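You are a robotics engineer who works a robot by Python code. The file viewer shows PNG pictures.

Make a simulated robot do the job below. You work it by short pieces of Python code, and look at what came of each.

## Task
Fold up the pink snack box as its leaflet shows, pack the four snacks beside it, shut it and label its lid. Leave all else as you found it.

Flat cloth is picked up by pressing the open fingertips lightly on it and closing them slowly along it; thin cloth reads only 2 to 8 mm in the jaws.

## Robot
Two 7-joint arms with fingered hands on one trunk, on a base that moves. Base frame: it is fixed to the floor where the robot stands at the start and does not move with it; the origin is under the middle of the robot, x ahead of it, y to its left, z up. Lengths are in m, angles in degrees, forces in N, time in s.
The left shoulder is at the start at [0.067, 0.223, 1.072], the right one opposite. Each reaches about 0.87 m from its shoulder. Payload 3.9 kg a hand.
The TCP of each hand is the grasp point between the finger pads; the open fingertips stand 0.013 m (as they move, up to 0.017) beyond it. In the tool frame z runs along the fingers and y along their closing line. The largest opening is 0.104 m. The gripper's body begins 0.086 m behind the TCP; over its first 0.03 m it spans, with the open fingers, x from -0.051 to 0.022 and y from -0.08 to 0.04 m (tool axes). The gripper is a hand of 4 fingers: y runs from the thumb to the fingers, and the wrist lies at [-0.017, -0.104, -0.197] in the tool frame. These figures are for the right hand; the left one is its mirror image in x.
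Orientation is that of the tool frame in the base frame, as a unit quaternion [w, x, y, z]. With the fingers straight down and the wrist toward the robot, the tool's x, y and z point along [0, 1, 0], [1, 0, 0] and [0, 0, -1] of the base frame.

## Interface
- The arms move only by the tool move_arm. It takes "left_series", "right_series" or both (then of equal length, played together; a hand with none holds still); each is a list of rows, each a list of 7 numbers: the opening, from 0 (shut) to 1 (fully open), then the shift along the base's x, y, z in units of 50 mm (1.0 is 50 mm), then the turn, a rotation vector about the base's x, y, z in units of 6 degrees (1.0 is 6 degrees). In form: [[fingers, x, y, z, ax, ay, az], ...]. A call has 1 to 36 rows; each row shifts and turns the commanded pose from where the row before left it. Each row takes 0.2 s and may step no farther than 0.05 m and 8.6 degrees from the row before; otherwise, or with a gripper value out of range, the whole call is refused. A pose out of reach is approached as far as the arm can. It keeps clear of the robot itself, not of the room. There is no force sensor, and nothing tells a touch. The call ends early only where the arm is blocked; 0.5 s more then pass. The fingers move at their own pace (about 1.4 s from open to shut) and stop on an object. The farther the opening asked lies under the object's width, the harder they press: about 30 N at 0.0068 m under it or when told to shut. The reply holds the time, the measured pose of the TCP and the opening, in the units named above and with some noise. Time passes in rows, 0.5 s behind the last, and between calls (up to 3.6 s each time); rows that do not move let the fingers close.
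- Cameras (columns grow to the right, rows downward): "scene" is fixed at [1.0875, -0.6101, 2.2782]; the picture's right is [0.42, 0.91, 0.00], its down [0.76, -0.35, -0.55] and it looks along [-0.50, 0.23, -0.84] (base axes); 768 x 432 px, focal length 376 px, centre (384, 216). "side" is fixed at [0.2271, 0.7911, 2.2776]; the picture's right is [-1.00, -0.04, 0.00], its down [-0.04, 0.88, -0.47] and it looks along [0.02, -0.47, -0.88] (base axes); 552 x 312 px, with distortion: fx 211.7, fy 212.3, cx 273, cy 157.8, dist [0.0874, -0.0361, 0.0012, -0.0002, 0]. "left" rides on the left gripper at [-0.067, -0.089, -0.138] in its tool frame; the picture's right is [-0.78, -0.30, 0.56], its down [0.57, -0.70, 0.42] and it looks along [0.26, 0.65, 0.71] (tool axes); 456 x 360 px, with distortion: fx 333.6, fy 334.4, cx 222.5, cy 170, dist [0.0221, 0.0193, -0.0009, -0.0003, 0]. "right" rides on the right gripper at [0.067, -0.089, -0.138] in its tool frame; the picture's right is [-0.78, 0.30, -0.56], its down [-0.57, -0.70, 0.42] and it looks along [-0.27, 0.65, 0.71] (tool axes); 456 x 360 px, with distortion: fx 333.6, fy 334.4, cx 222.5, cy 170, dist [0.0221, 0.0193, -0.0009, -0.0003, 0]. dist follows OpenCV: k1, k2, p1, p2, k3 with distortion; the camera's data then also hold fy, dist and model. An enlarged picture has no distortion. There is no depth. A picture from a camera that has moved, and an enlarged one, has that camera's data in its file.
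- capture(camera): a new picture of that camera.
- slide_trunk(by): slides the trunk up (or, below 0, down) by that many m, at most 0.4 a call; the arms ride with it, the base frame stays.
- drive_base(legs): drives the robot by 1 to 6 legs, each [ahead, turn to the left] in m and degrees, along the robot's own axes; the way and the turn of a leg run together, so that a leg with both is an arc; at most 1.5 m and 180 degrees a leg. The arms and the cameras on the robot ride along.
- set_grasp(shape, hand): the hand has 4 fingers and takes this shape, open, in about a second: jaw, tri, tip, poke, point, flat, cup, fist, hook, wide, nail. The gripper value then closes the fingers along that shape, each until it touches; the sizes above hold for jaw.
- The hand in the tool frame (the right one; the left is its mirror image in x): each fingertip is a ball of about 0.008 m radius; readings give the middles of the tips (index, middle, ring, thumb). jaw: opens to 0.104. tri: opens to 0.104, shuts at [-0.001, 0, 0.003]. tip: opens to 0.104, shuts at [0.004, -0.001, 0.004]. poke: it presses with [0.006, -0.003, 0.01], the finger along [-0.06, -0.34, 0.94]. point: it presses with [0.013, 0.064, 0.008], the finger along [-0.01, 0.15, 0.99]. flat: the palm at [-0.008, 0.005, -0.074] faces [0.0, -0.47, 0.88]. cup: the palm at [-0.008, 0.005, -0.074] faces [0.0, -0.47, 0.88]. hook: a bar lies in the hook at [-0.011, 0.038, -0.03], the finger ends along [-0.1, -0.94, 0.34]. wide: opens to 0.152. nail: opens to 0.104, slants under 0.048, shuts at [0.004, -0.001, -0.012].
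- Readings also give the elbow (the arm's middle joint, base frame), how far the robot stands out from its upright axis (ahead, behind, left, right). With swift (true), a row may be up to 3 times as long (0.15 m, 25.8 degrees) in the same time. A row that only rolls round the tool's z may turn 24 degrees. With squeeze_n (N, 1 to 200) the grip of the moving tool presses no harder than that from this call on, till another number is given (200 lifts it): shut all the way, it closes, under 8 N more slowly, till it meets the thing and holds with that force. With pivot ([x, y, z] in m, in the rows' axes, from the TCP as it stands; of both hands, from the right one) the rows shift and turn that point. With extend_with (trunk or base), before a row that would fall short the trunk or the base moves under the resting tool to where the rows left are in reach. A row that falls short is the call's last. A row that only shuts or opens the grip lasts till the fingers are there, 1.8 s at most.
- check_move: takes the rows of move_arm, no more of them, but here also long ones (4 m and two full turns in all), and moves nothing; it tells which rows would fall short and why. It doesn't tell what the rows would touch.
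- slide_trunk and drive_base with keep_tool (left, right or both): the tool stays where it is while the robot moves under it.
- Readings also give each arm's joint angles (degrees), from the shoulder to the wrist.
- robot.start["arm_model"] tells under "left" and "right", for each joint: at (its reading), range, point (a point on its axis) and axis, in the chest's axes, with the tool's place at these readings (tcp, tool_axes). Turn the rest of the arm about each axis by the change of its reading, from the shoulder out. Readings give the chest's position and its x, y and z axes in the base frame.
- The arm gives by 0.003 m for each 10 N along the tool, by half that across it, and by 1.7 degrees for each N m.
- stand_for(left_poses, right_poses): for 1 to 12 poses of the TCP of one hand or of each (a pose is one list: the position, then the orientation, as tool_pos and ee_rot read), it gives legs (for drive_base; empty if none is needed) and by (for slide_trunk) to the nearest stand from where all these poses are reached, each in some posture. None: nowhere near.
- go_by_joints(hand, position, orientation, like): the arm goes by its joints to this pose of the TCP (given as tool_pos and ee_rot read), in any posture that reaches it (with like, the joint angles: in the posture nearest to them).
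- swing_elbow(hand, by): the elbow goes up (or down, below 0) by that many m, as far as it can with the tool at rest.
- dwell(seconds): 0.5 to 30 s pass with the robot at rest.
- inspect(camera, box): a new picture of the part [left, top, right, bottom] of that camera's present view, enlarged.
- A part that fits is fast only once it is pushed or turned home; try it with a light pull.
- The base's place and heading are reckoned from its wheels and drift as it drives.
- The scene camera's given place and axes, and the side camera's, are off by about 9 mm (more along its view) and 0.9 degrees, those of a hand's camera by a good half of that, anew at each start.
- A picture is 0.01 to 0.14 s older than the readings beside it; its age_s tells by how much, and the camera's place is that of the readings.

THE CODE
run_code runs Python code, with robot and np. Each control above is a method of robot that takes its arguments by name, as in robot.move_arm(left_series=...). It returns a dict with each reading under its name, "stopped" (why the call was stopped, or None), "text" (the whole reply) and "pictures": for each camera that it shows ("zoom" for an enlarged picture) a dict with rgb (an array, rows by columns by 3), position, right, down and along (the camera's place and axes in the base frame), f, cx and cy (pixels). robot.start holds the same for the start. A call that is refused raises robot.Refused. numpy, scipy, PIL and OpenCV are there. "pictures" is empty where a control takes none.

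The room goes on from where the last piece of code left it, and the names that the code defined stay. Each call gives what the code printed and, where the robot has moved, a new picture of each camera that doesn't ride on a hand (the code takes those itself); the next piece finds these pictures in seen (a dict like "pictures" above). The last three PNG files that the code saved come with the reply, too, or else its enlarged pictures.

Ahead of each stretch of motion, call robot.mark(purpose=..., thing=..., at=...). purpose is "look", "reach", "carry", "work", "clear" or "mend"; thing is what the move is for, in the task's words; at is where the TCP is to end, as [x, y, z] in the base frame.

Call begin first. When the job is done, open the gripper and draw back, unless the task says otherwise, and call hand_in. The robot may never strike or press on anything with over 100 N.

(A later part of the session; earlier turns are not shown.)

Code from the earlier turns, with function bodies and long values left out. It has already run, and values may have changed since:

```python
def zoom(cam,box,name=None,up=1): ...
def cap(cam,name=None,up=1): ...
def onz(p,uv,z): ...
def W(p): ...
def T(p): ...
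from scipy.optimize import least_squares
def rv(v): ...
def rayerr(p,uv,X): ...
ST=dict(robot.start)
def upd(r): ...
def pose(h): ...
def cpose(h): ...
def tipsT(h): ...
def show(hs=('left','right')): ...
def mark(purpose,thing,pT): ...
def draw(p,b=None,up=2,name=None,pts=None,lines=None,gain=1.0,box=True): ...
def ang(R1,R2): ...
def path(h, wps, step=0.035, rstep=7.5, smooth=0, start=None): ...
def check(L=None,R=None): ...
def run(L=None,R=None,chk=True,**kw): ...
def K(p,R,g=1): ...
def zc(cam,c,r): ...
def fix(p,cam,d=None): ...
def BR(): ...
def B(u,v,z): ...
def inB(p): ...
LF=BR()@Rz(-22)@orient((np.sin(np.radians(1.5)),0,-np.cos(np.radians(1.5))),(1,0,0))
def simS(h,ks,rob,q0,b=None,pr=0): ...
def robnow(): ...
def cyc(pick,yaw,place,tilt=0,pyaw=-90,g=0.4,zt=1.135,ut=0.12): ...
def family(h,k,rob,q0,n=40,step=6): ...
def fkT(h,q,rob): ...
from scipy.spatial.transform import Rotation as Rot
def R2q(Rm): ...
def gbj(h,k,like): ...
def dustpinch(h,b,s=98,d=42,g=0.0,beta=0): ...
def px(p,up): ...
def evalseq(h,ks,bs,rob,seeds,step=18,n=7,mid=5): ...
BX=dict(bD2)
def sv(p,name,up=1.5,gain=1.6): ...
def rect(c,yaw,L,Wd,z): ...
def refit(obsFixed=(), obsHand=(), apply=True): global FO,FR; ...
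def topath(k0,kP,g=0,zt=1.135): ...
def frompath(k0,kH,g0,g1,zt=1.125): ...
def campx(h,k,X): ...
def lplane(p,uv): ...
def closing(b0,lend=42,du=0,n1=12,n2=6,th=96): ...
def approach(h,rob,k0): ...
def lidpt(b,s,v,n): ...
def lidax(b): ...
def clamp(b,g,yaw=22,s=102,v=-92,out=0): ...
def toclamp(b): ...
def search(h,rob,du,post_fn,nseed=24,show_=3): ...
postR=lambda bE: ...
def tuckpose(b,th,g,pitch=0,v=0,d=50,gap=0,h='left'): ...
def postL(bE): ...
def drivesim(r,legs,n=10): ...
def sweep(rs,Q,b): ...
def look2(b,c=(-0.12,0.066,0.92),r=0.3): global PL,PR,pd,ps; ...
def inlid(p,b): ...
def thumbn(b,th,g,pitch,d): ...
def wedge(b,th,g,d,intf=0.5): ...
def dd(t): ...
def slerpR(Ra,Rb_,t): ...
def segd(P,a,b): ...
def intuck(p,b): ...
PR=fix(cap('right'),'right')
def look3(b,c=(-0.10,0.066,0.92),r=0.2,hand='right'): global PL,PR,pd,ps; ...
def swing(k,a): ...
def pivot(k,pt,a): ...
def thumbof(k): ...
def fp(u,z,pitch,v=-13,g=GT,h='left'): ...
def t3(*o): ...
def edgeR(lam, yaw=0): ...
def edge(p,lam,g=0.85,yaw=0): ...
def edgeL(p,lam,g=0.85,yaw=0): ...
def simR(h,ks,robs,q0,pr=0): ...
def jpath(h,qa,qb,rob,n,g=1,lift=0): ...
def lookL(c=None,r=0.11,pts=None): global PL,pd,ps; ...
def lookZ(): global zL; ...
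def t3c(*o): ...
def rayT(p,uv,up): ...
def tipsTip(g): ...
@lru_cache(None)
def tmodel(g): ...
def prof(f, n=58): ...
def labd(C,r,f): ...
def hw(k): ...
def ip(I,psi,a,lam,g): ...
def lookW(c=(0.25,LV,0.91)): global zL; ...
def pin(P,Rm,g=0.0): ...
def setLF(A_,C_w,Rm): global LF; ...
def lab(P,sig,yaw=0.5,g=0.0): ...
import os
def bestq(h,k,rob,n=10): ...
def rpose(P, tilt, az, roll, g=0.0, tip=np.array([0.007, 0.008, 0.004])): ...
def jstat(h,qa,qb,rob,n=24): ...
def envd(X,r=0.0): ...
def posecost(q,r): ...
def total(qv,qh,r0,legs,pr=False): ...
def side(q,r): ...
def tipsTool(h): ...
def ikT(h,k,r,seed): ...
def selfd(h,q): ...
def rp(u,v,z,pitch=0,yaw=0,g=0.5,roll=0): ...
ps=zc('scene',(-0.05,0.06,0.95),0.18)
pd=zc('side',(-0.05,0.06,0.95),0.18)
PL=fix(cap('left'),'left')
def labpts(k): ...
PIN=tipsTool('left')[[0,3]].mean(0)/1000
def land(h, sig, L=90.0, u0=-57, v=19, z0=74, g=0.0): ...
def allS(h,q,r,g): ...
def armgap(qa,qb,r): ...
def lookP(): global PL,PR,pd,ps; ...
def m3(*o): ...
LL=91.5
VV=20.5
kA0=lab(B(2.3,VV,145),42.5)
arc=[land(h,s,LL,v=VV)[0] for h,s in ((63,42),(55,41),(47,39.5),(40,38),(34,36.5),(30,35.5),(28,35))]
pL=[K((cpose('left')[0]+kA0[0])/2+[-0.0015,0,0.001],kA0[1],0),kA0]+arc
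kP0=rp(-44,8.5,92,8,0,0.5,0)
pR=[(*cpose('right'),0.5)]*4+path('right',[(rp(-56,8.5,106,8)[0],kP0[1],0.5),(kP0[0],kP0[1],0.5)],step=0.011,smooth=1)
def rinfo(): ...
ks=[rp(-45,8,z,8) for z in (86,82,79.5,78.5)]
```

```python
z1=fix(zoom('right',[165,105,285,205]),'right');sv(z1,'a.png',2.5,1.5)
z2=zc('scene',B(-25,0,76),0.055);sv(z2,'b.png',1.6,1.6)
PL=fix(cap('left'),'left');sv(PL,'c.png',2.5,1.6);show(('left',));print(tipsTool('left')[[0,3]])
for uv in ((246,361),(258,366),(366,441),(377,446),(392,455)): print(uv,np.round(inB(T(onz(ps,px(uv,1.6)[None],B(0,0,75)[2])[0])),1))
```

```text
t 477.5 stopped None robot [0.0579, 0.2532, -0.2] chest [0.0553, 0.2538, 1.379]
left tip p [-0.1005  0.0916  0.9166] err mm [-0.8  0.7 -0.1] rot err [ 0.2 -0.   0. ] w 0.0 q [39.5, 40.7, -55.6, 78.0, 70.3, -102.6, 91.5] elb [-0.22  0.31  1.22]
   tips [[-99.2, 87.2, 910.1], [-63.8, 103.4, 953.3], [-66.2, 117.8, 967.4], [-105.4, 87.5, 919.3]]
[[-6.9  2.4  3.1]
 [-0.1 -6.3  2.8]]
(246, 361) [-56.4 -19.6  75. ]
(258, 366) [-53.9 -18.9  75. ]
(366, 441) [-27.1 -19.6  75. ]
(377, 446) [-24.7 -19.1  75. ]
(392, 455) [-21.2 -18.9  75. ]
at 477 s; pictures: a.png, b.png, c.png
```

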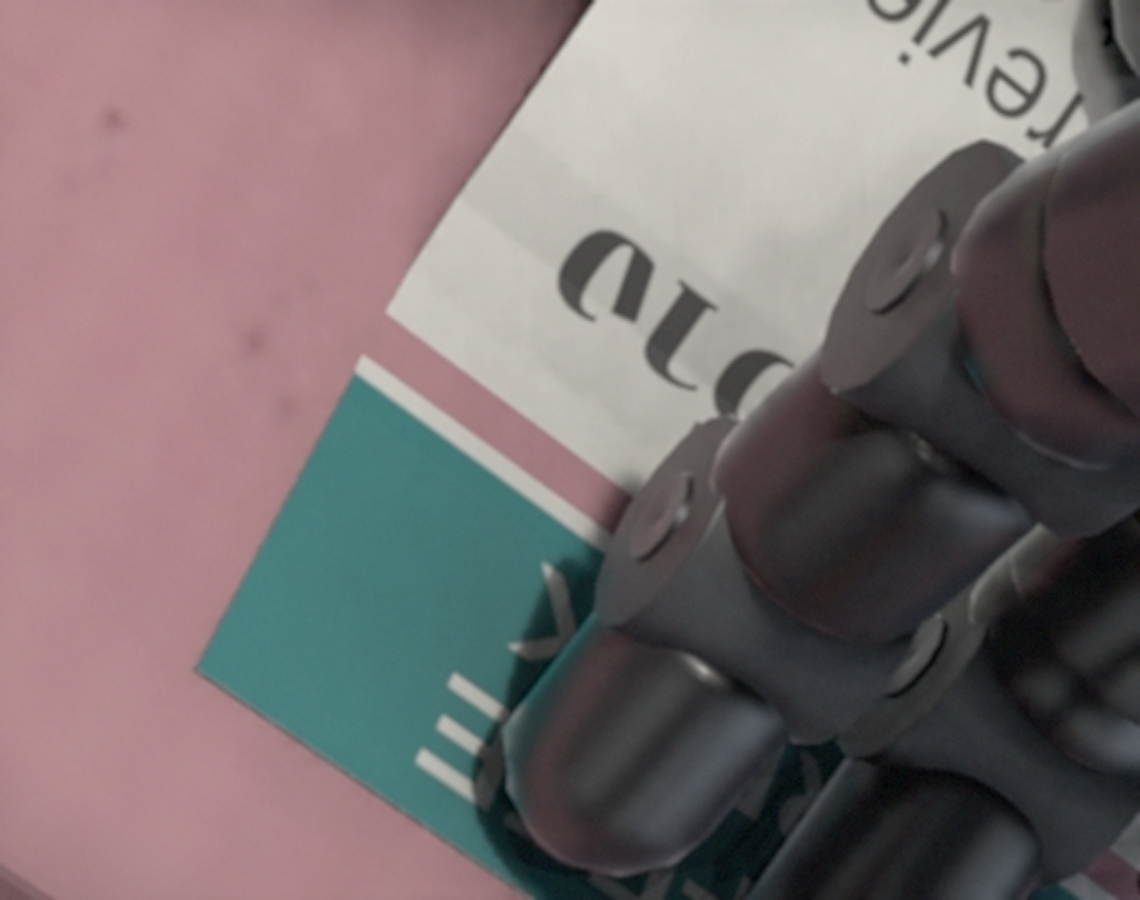

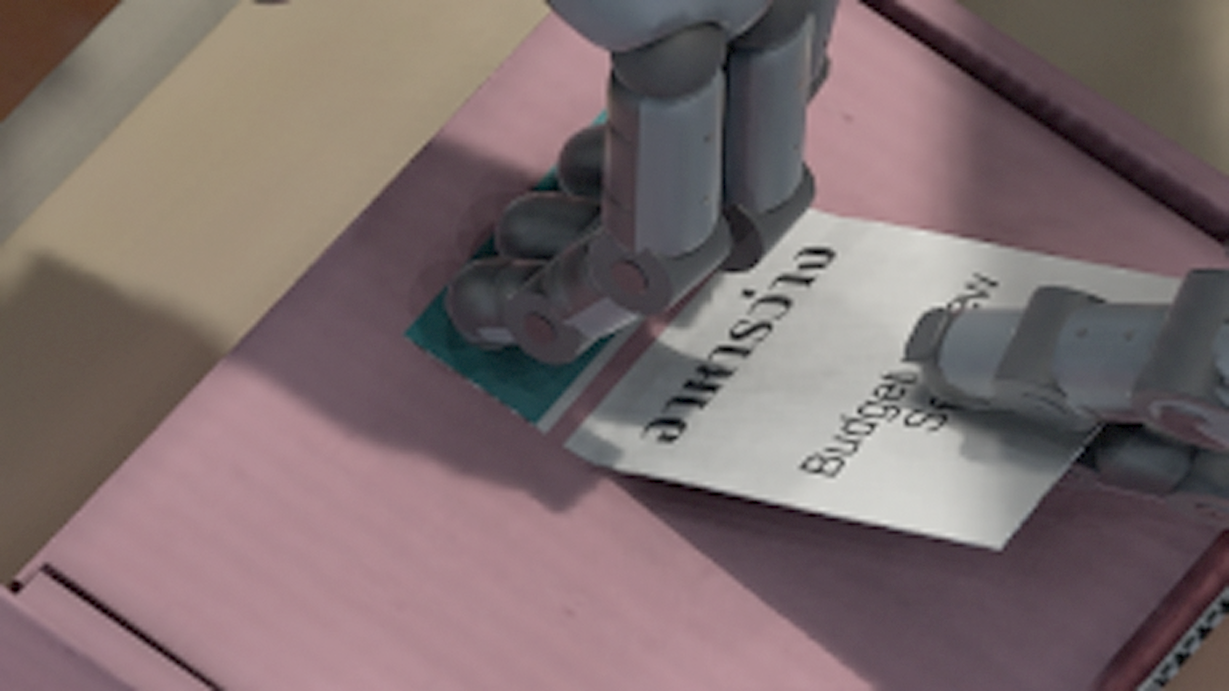

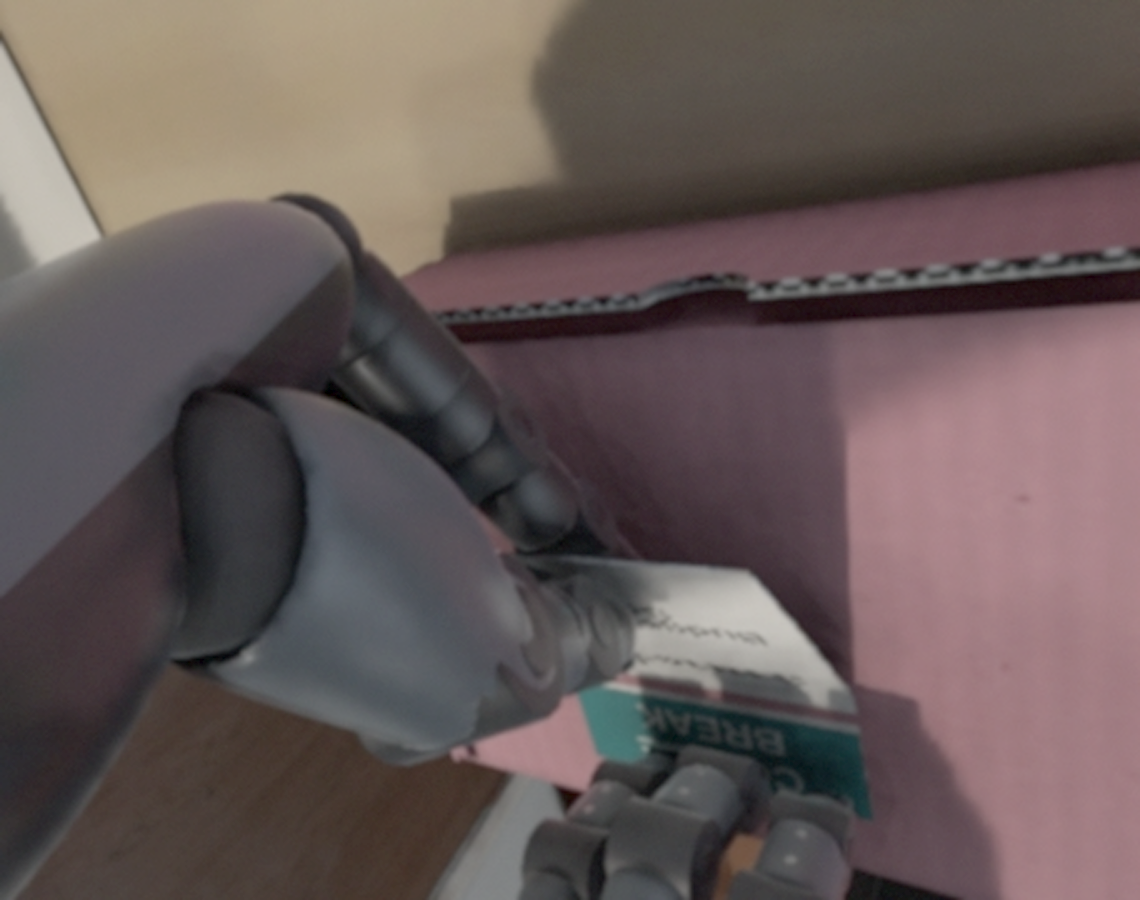

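```python
r1=robnow();qL=np.array(ST['left_joint angles']);qR=np.array(ST['right_joint angles'])
p_,R_=cpose('left');g=0.14
def lo(du,dv,dz,s,g): return lab(B(29.3+du,20.5+dv,102+dz),s,g=g)
pL=[K(p_,R_,g),K(p_,R_,g),lo(3,0,1,35,g),lo(11,0,3,35,g),lo(21,0,5,35.5,g),lo(33,0,8,36.5,g),lo(46,1,14,39,0.2),lo(60,4,26,43,0.35),lo(73,12,44,48,0.5),lo(84,24,66,54,0.65),lo(92,38,88,60,0.8),lo(97,50,108,65,0.95),lo(100,58,122,69,1.0),lo(101,61,128,70,1.0)]
o=simS('left',pL,r1,qL,BX,pr=3)
for k in pL:
    C,r,N=hw(k);Cb=inB(C);m=Cb[:,0]<95;zz=Cb[:,2]-r*1000
    print(round(zz[m].min()-76,1) if m.any() else None,end=' ')
print([armgap(x[0],qR,r1) for x in o[::4]])
print([armgap(o[-1][0],ikT('right',rp(u,v,80,8),r1,qR)[0],r1) for u,v in((52,8),(52,30),(0,30))])
if check(L=pL):
    mark('clear','label',pL[-1][0])
    print(run(L=pL));show(('left',));rinfo();lookP()
```

```text
0 [-0.1   0.09  0.92] [  39   41  -56   78   70 -102   92] e0.000 m12 104 leaf/elbow [-0.22  0.31  1.22]
3 [-0.09  0.09  0.92] [  41   40  -56   76   71 -103   90] e0.000 m12 110 leaf/elbow [-0.22  0.3   1.22]
6 [-0.05  0.09  0.93] [  44   40  -56   72   69 -101   88] e0.000 m13 123 leaf/elbow [-0.21  0.29  1.23]
9 [-0.02  0.12  0.98] [ 42  51 -53  89  62 -99  95] e0.000 m15 127 leaf/elbow [-0.21  0.34  1.26]
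12 [-0.    0.15  1.04] [ 37  64 -49 107  54 -97 103] e0.000 m18 153 leaf/elbow [-0.23  0.4   1.29]
13 [-0.    0.15  1.05] [ 37  65 -48 108  54 -96 103] e0.000 m18 156 leaf/elbow [-0.23  0.41  1.29]
2.0 2.0 3.0 5.0 7.2 10.6 15.6 59.6 80.8 104.7 127.5 148.0 160.2 165.5 [(30, 'thumbtip', 'mid1'), (50, 'thumbtip', 'mid1'), (106, 'thumbtip', 'mid1'), (156, 'thumb2', 'palm')]
[(83, 'thumbtip', 'palm'), (75, 'thumbtip', 'palm'), (118, 'thumb2', 'palm')]
every row is in reach
True
t 481.6 stopped None robot [0.0578, 0.2532, -0.2] chest [0.0554, 0.2537, 1.3789]
left tip p [0.001  0.1529 1.0445] err mm [ 1.3  0.1 -1.3] rot err [-0.2  0.1 -0.1] w 0.0976 q [36.2, 64.5, -47.9, 108.0, 53.8, -96.5, 102.8] elb [-0.23  0.41  1.29]
   tips [[58.5, 182.1, 1022.2], [7.0, 164.1, 1090.7], [-3.7, 178.0, 1101.1], [-43.0, 117.9, 1062.3]]
R err [1.  3.2 3.9] rot [ 0.2 -0.7  0.1] tips box [[-47.8, 31.7, 84.3], [-44.1, 12.1, 84.3], [-44.0, -9.7, 87.1], [-112.6, 22.4, 92.9]] tool [[9.2, 30.1, 3.3], [-10.4, 33.8, 2.8], [-32.2, 33.4, -0.1], [0.1, -35.3, 3.0]]
at 482 s; pictures: scene, side, a.png, b.png, c.png
```

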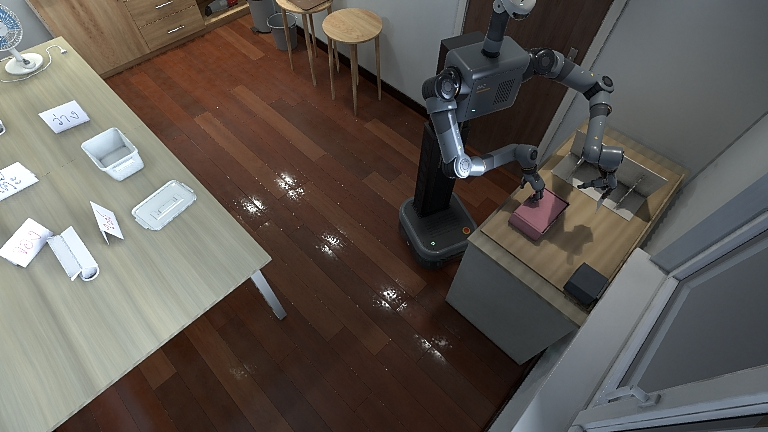

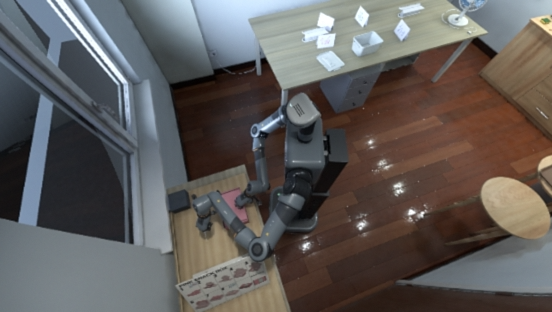

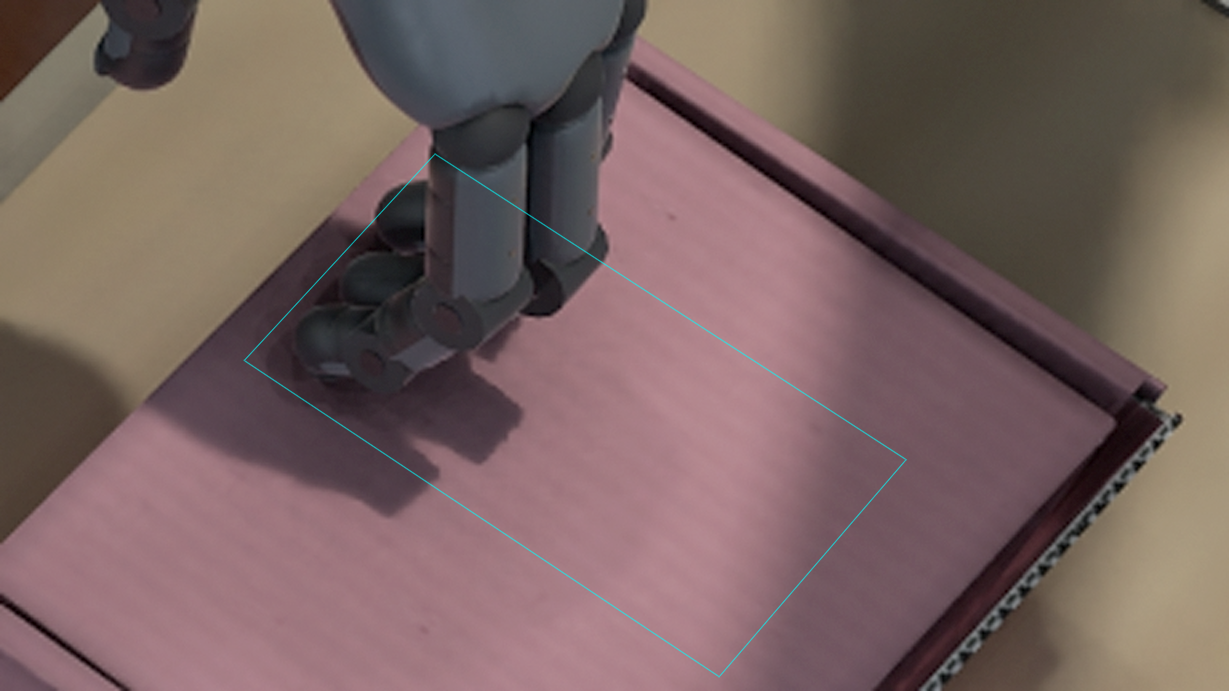

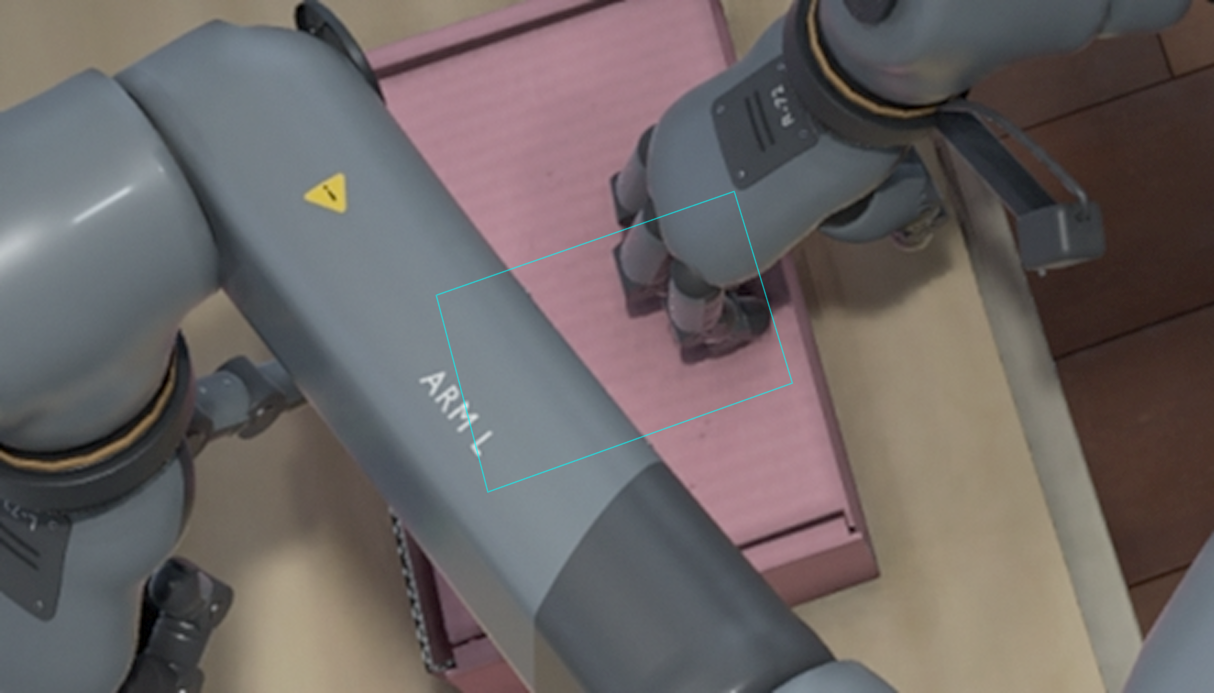

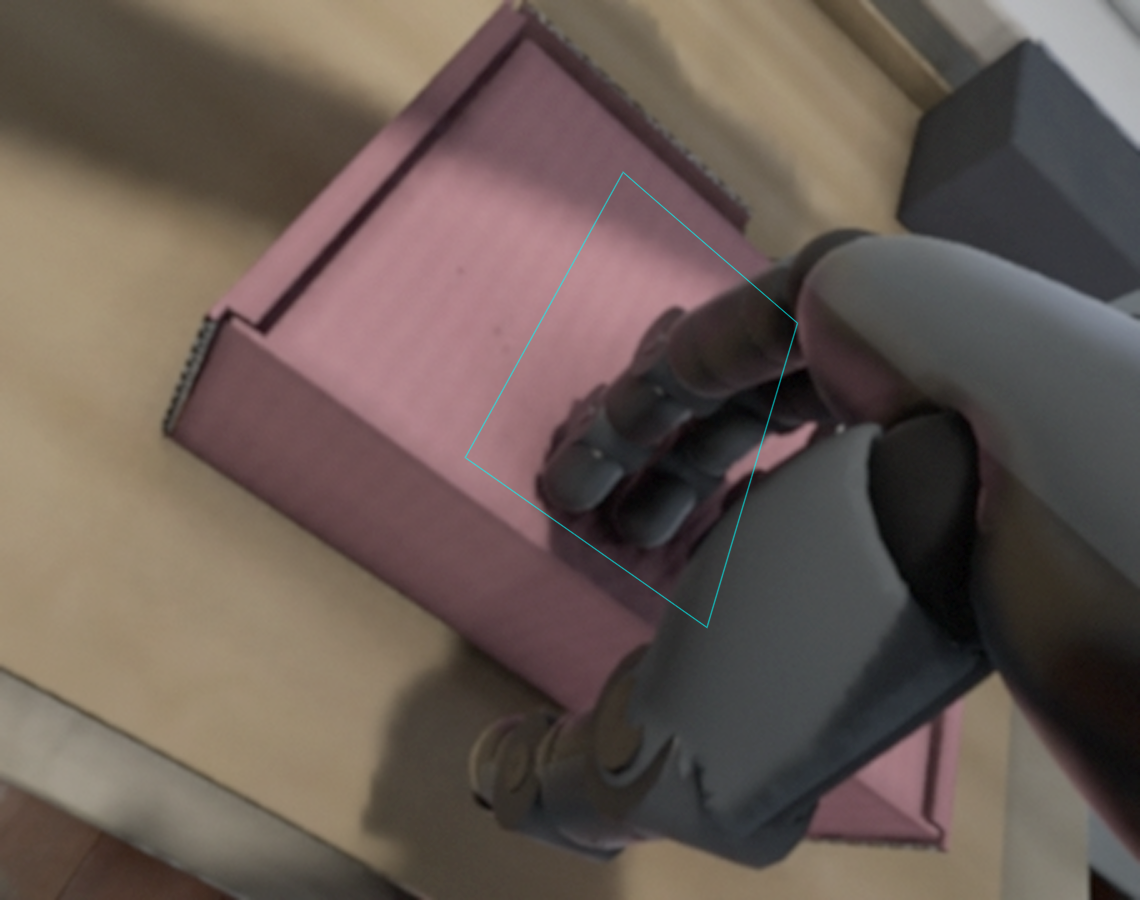

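```python
p=zc('scene',(-0.02,0.1,0.92),0.33);sv(p,'a.png',1.9,1.4)
p=zc('side',(-0.05,0.1,0.9),0.38);sv(p,'b.png',2.5,1.4)
PL=fix(cap('left'),'left');sv(PL,'c.png',2.5,1.5)
```

```text
at 482 s; pictures: a.png, b.png, c.png
```

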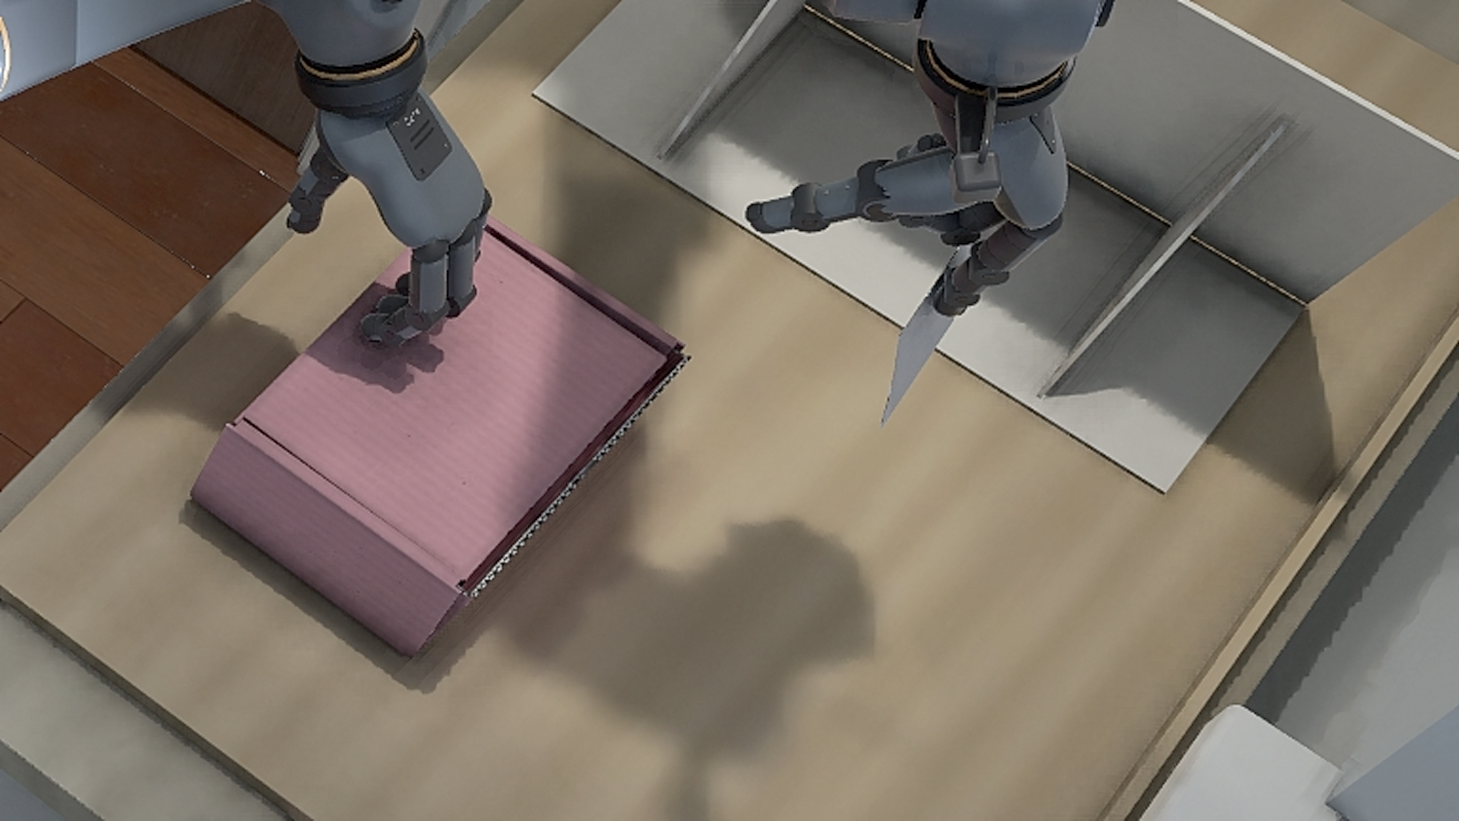

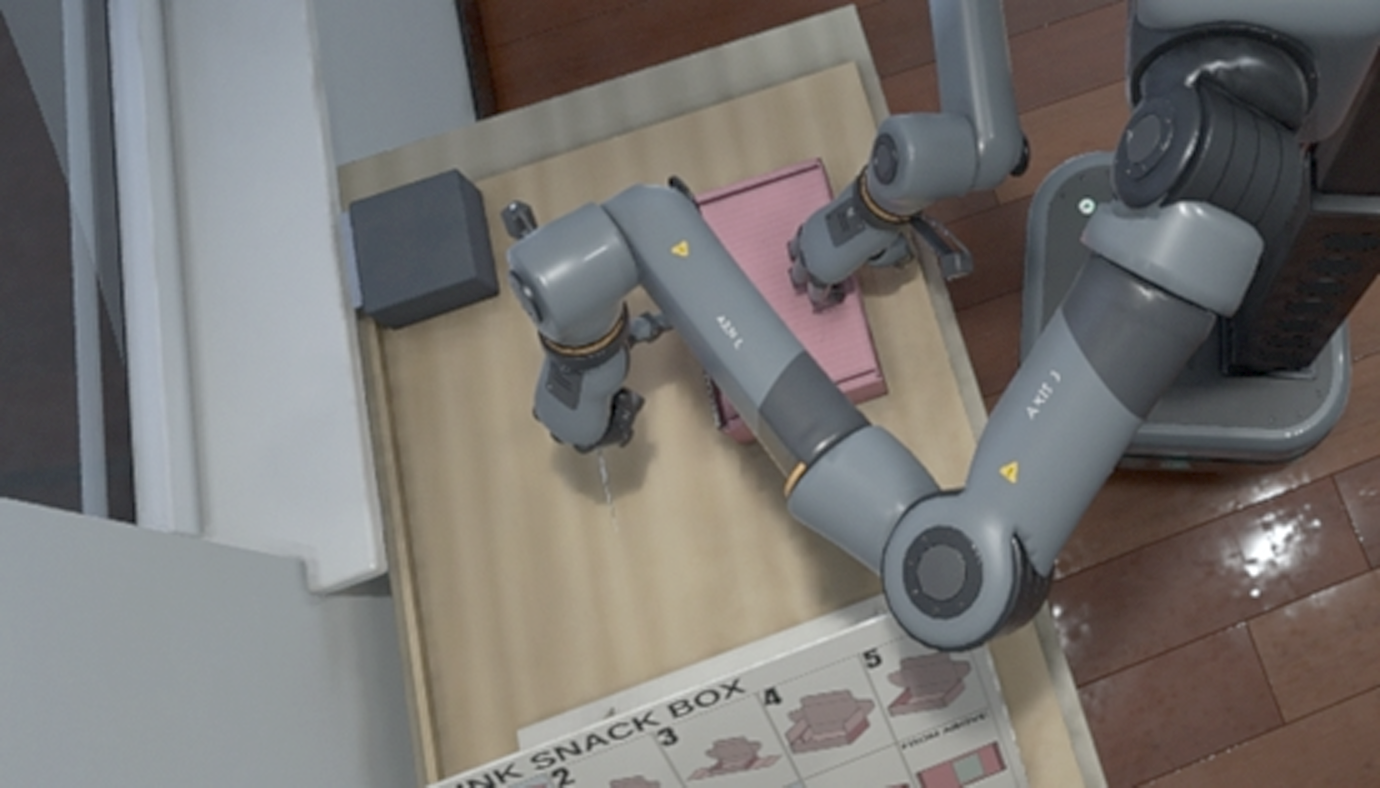

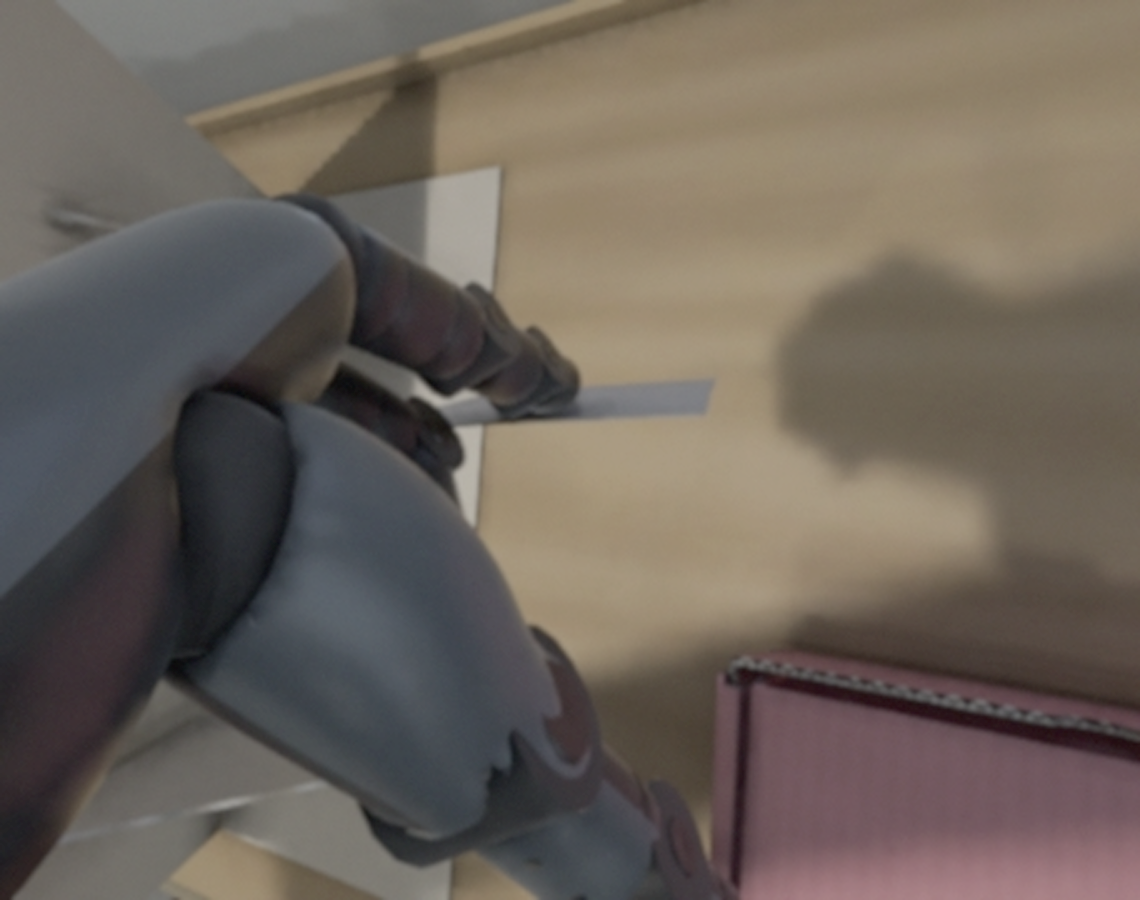

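```python
ti=np.array(tipsT('left'))[0];print(ti,tipsTool('left'))
ps=zc('scene',ti+[0,0,-0.03],0.085);sv(ps,'a.png',1.6,1.5)
pd=zc('side',ti+[0,0,-0.03],0.10);sv(pd,'b.png',2.2,1.5)
zL=fix(zoom('left',[150,95,302,215]),'left');sv(zL,'c.png',2.5,1.6)
```

```text
[0.0585 0.1821 1.0222] [[-13.2  66.9  -1.1]
 [ 11.5  -3.9 -46.3]
 [ 30.2  -7.  -53.8]
 [  0.  -59.    1.4]]
at 482 s; pictures: a.png, b.png, c.png
```

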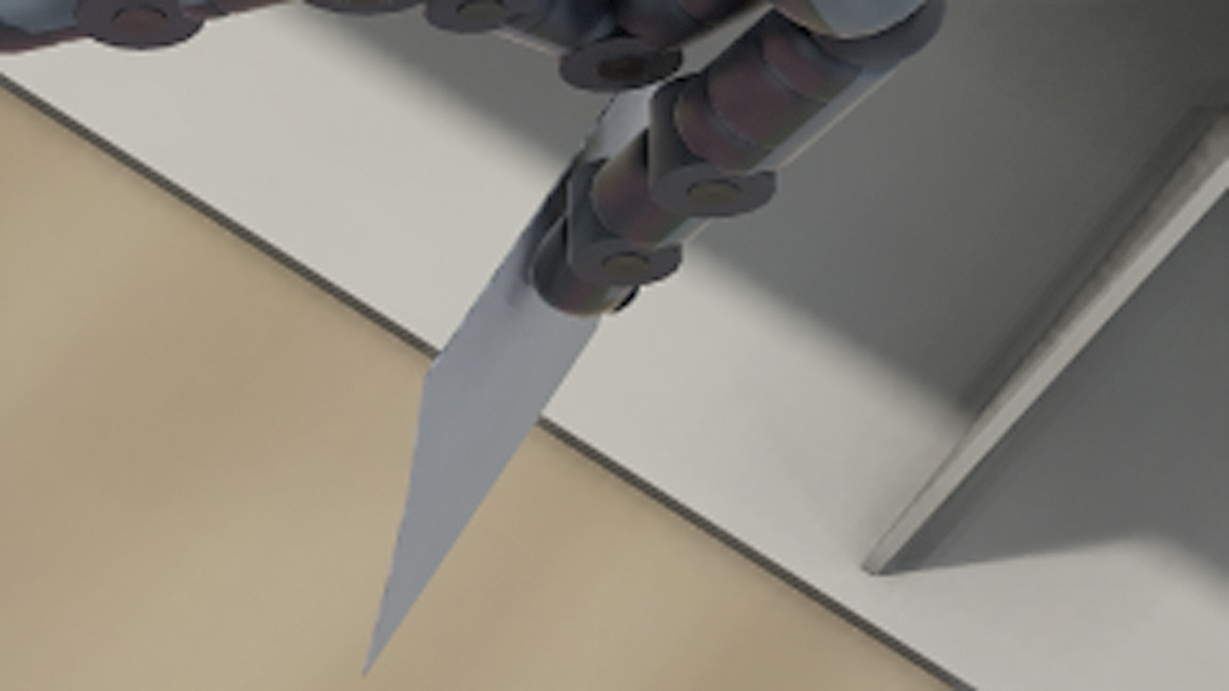

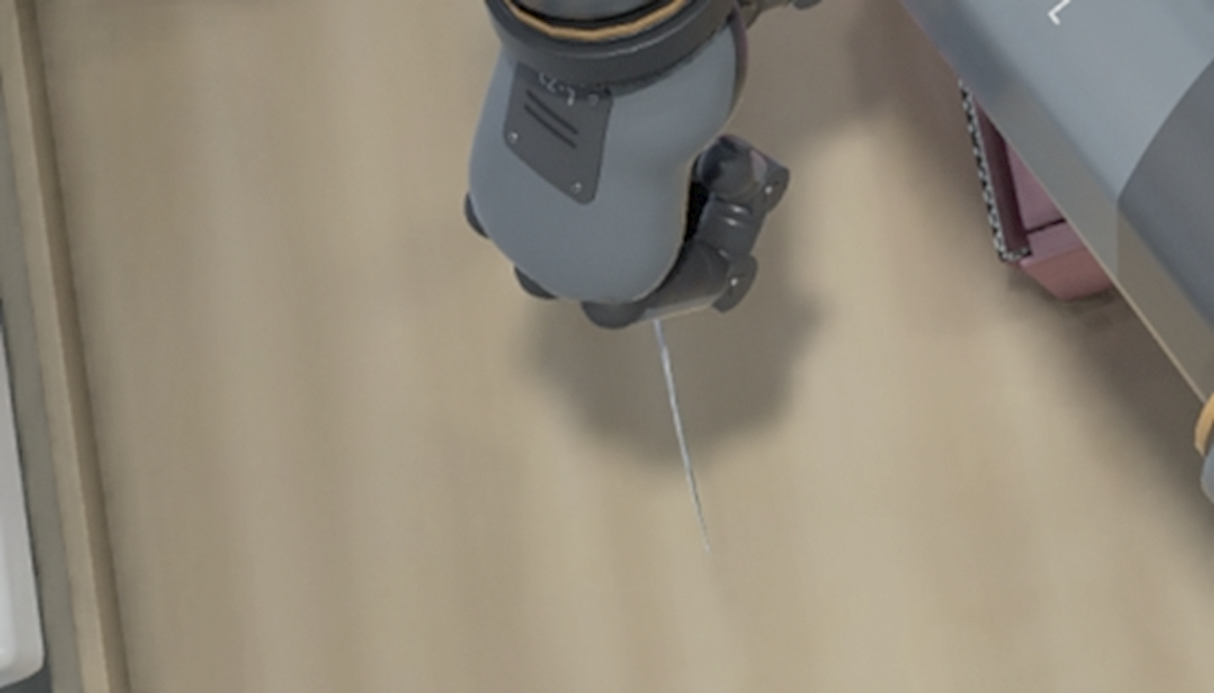

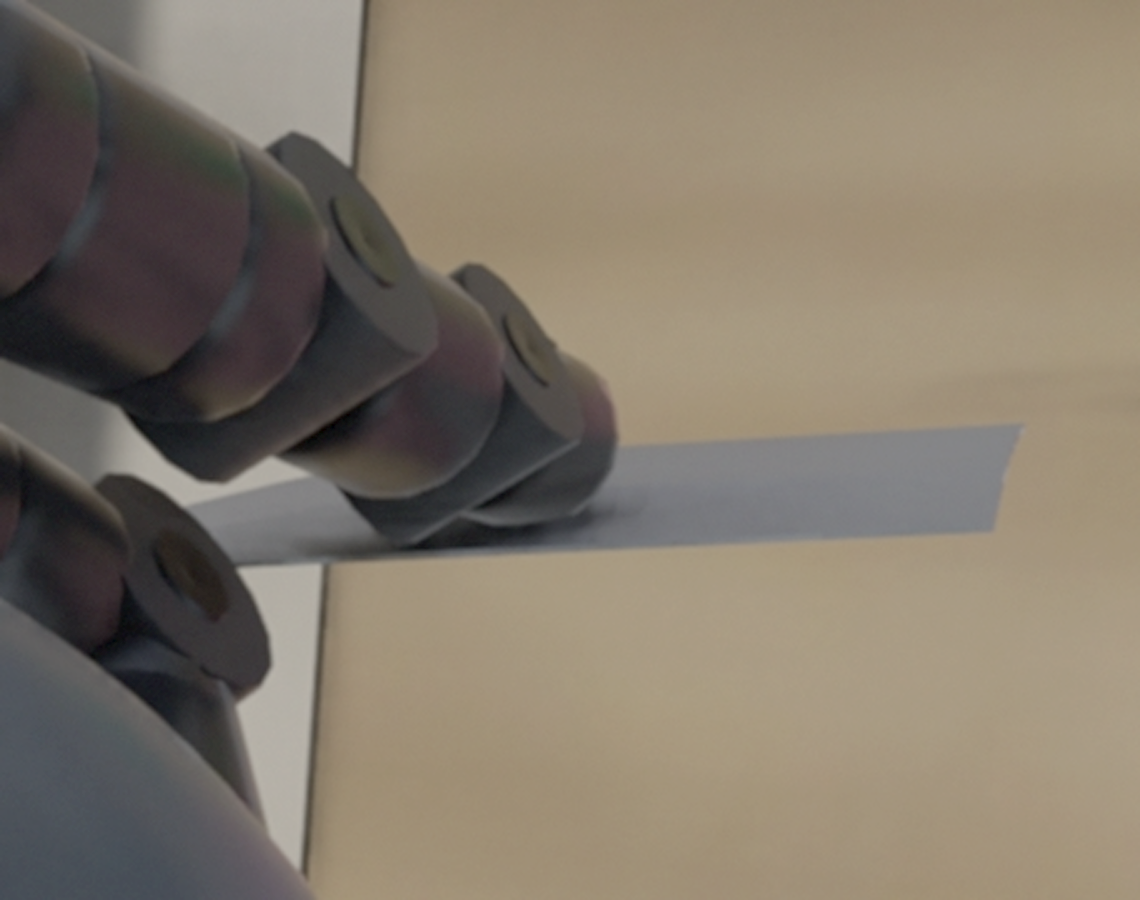

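```python
r=robot.capture(camera='left');print([k for k in r.keys()]);print(r['text'][:900])
print(ST['left_fingertips'],ST['left_width'])
a,e=t3((ps,(365,677),1.6),(zL,(1023,424),2.5));print('teal corner A',a,e)
a2,e=t3((ps,(365,677),1.6),(zL,(993,529),2.5));print('alt',a2,e)
print(t3((ps,(426,378),1.6),(pd,(707,549),2.2)),t3((ps,(365,677),1.6),(pd,(707,549),2.2)))
print(t3((ps,(426,378),1.6),(zL,(993,529),2.5)),t3((ps,(426,378),1.6),(zL,(1023,424),2.5)))
```

```text
['stopped', 'text', 'taken', 'pictures']
taken
[[-0.0132, 0.0669, -0.0011], [0.0115, -0.0039, -0.0463], [0.0302, -0.007, -0.0538], [0.0, -0.059, 0.0014]] 0.0976
teal corner A [0.0613 0.1716 0.9219] [0.0001, 0.0001]
alt [0.0561 0.1802 0.9111] [0.0056, 0.0056]
(array([0.0485, 0.2372, 0.9257]), [0.0101, 0.0101]) (array([0.0675, 0.2265, 0.866 ]), [0.0047, 0.0047])
(array([0.038 , 0.1313, 1.0279]), [0.0005, 0.0005]) (array([0.041 , 0.1255, 1.0352]), [0.0038, 0.0038])
at 482 s; pictures: none, as the robot has not moved
```

```python
def fitrect(obs,x0):
    # obs: (pic,(a,c) in m from the teal -v corner,(px,py),up)
    def P(x,a,c): return x[:3]+rv(x[3:])@R0@np.array([a,c,0])
    p0,R0=x0
    def res(x): return np.concatenate([rayerr(p,px(uv,up),W(P(x,*ac)))*1000 for p,ac,uv,up in obs])
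    s=least_squares(res,np.r_[p0,0,0,0]);print('res',np.round(np.linalg.norm(s.fun.reshape(-1,3),axis=1),1));return s.x[:3],rv(s.x[3:])@R0
A0=np.array([-0.2,-0.35,0.915]);C0=np.array([-0.2,0.93,0.3]);A0/=np.linalg.norm(A0);C0-=A0*(C0@A0);C0/=np.linalg.norm(C0)
obs=[(ps,(0,0),(365,677),1.6),(zL,(0,0),(1023,424),2.5),(ps,(0.114,0),(426,378),1.6),(zL,(0.114,0),(993,529),2.5),(pd,(0,0.076),(707,549),2.2)]
c0,M=fitrect(obs,(np.array([0.0613,0.1716,0.9219]),np.c_[A0,C0,np.cross(A0,C0)]));print(c0,np.round(M,2))
for i,t in enumerate(np.array(tipsT('left'))): print(i,np.round((t-c0)@M*1000,1))
p_,R_=pose('left');print('in tool',np.round(R_.T@M,2),np.round(LF,2),ang(R_.T@M,LF),np.round(np.degrees(Rot.from_matrix(R_.T@M@LF.T).as_rotvec())))
rect=np.array([c0+M@np.array([a,c,0]) for a,c in((0,0),(0.114,0),(0.114,0.076),(0,0.076))])
z3=fix(zoom('left',[110,60,230,200]),'left');draw(z3,name='c.png',up=2.5,gain=1.8,lines=[rect],box=False,pts=np.array(tipsT('left')))
draw(ps,name='a.png',up=1.6,gain=1.8,lines=[rect],box=False,pts=np.array(tipsT('left')))
PR=fix(cap('right'),'right');draw(PR,name='b.png',up=2.5,gain=1.5,lines=[rect],box=True)
```

```text
res [0.1 0.1 0.6 0.6 0.1]
[0.0613 0.1713 0.9224] [[-0.2  -0.1  -0.97]
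 [-0.34  0.94 -0.02]
 [ 0.92  0.33 -0.23]]
0 [ 88.3  43.4 -20. ]
1 [167.8  54.4  15.1]
2 [174.8  71.9  22.9]
3 [167.9   6.5  71.3]
in tool [[-0.04  0.85  0.52]
 [-0.65  0.38 -0.66]
 [-0.76 -0.36  0.54]] [[-0.07  0.8   0.59]
 [-0.05  0.59 -0.81]
 [-1.   -0.09 -0.01]] 38.57920050689935 [-38.  -4.  -4.]
at 482 s; pictures: c.png, a.png, b.png
```

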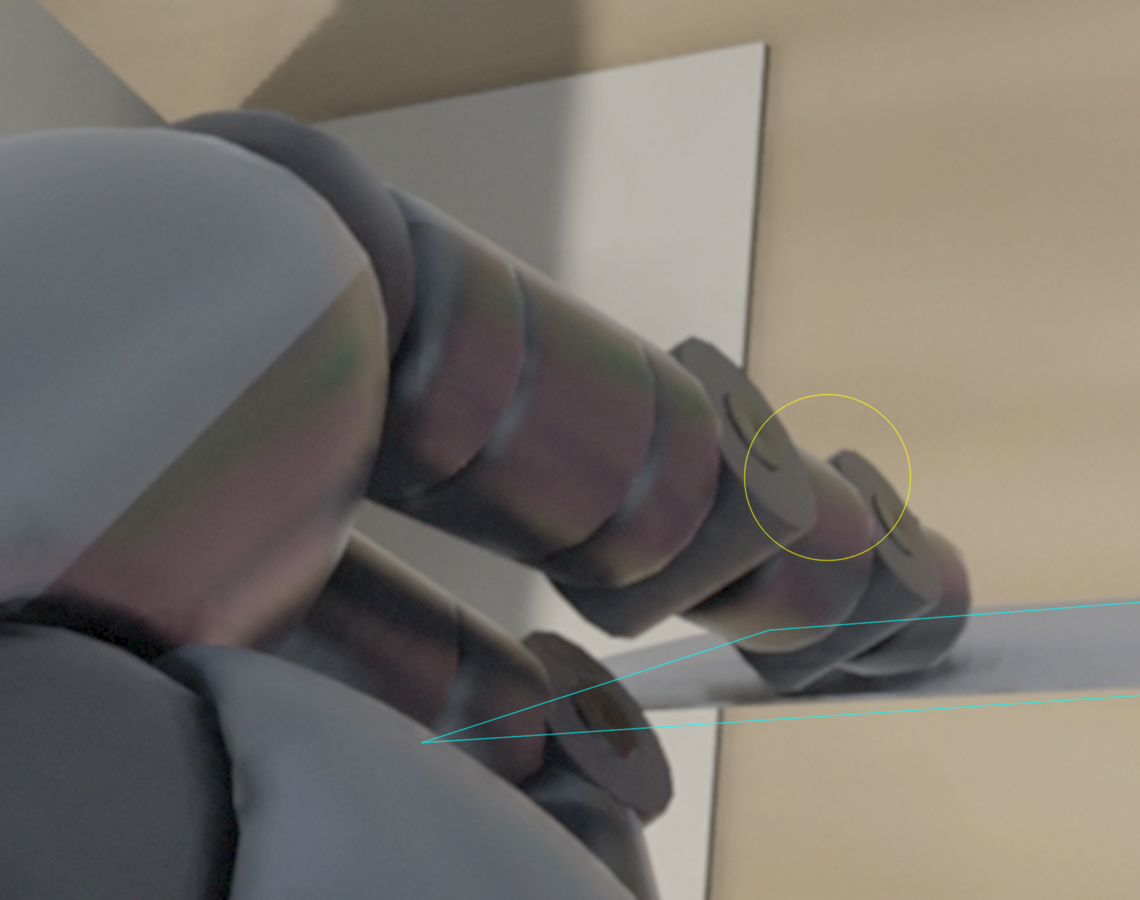

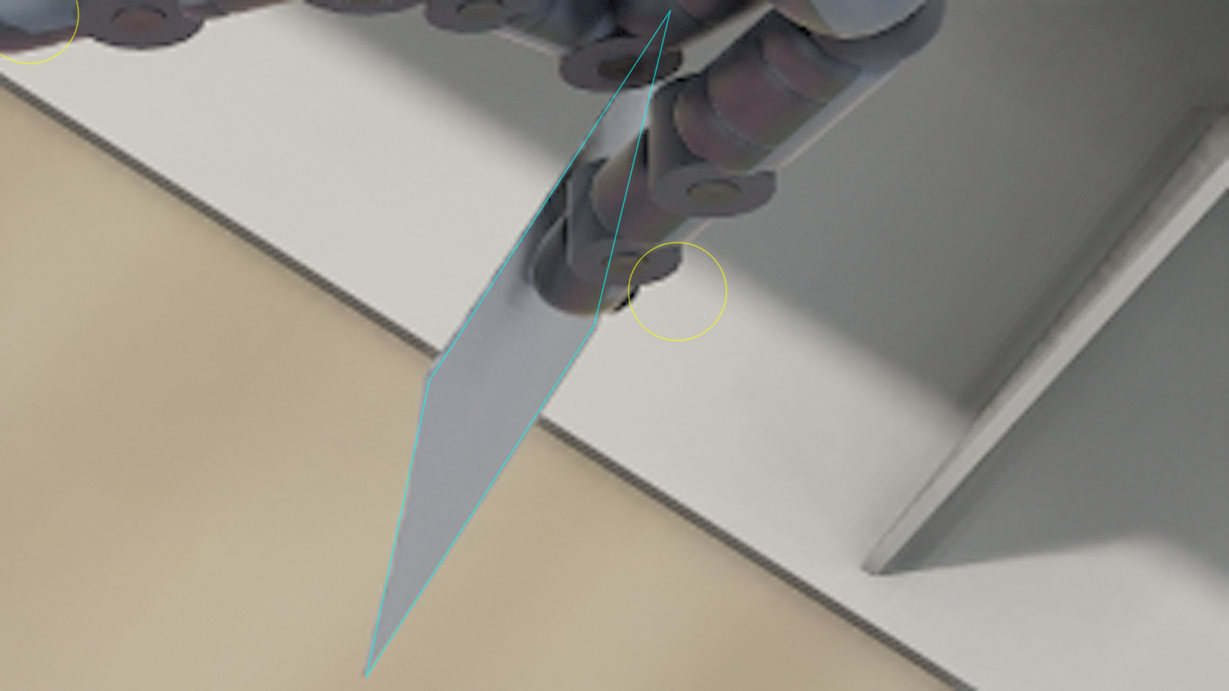

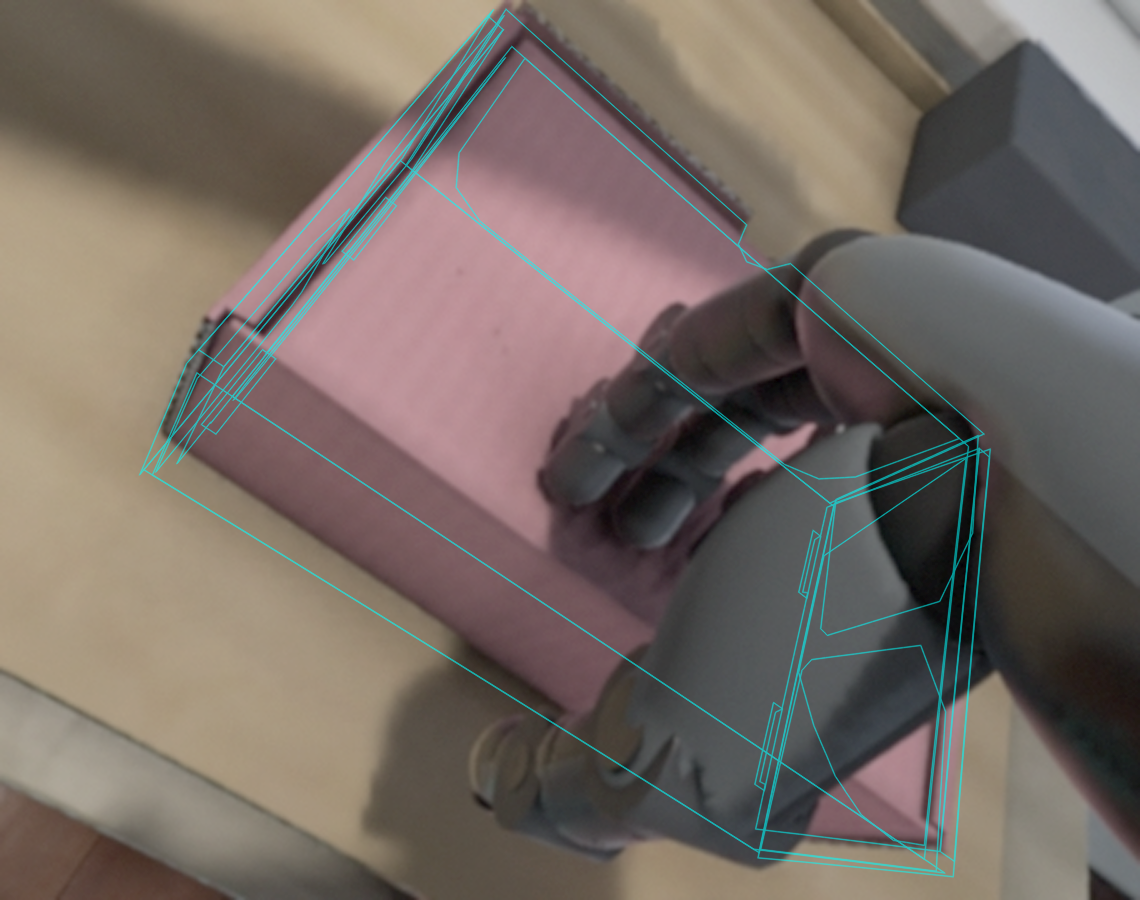

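```python
pz=zc('scene',B(0,19,90),0.115)
def onv(p,uv,up,v):
    o=inB(T(p['position']));d=rayT(p,uv,up)@BR();return (o+d*(v-o[1])/d[1])[[0,2]]
for nm,v,P in (('hover',-20.3,[(296,358),(403,343),(596,322),(780,335)]),('land',-19.2,[(246,361),(366,428),(430,466),(590,519),(763,553)]),('press',-19.0,[(258,366),(366,441),(392,460),(435,482),(600,521),(757,550)])):
    X=np.array([onv(pz,uv,1.6,v) for uv in P]);d=np.diff(X,axis=0);print(nm,np.round(X,1).tolist(),'s',np.round(np.cumsum(np.linalg.norm(d,axis=1)),1),'slope',np.round(np.degrees(np.arctan2(d[:,1],d[:,0]))))
print(sorted(os.listdir('pics'))[-12:],len(os.listdir('pics')))
upd(robot.dwell(seconds=0.5));print(ST['left_fingertips'],ST['left_width']);rinfo()
ps=zc('scene',B(12,0,50),0.16);pd=zc('side',B(12,0,50),0.17);sv(ps,'a.png',1.6,1.4);sv(pd,'b.png',2.2,1.4)
```

```text
hover [[-47.8, 85.4], [-30.8, 107.7], [-0.9, 144.8], [29.8, 170.6]] s [ 28.   75.7 115.8] slope [53. 51. 40.]
land [[-56.5, 74.6], [-28.5, 78.0], [-13.5, 79.2], [18.9, 93.0], [50.4, 113.3]] s [ 28.2  43.2  78.4 115.9] slope [ 7.  5. 23. 33.]
press [[-53.9, 75.1], [-27.2, 74.3], [-20.7, 73.8], [-11.0, 75.6], [20.7, 93.9], [49.1, 112.9]] s [ 26.7  33.2  43.1  79.7 113.8] slope [-2. -4. 10. 30. 34.]
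['993_zoom.json', '993_zoom.png', '994_zoom.json', '994_zoom.png', '995_zoom.json', '995_zoom.png', '996_side.json', '996_side.png', '998_scene.json', '998_scene.png', '998_side.json', '998_side.png'] 1816
[[-0.0121, 0.0566, 0.0032], [0.0115, -0.0039, -0.0463], [0.0302, -0.007, -0.0538], [0.0004, -0.0607, 0.0014]] 0.0989
R err [1.2 3.2 4.4] rot [ 0.2 -0.8  0.1] tips box [[-43.4, 33.0, 83.8], [-43.2, 11.4, 83.6], [-43.8, -9.8, 87.7], [-112.5, 22.3, 93.3]] tool [[10.6, 34.4, 3.9], [-11.0, 34.6, 4.0], [-32.2, 33.4, -0.1], [0.1, -35.3, 3.0]]
at 483 s; pictures: scene, side, a.png, b.png
```

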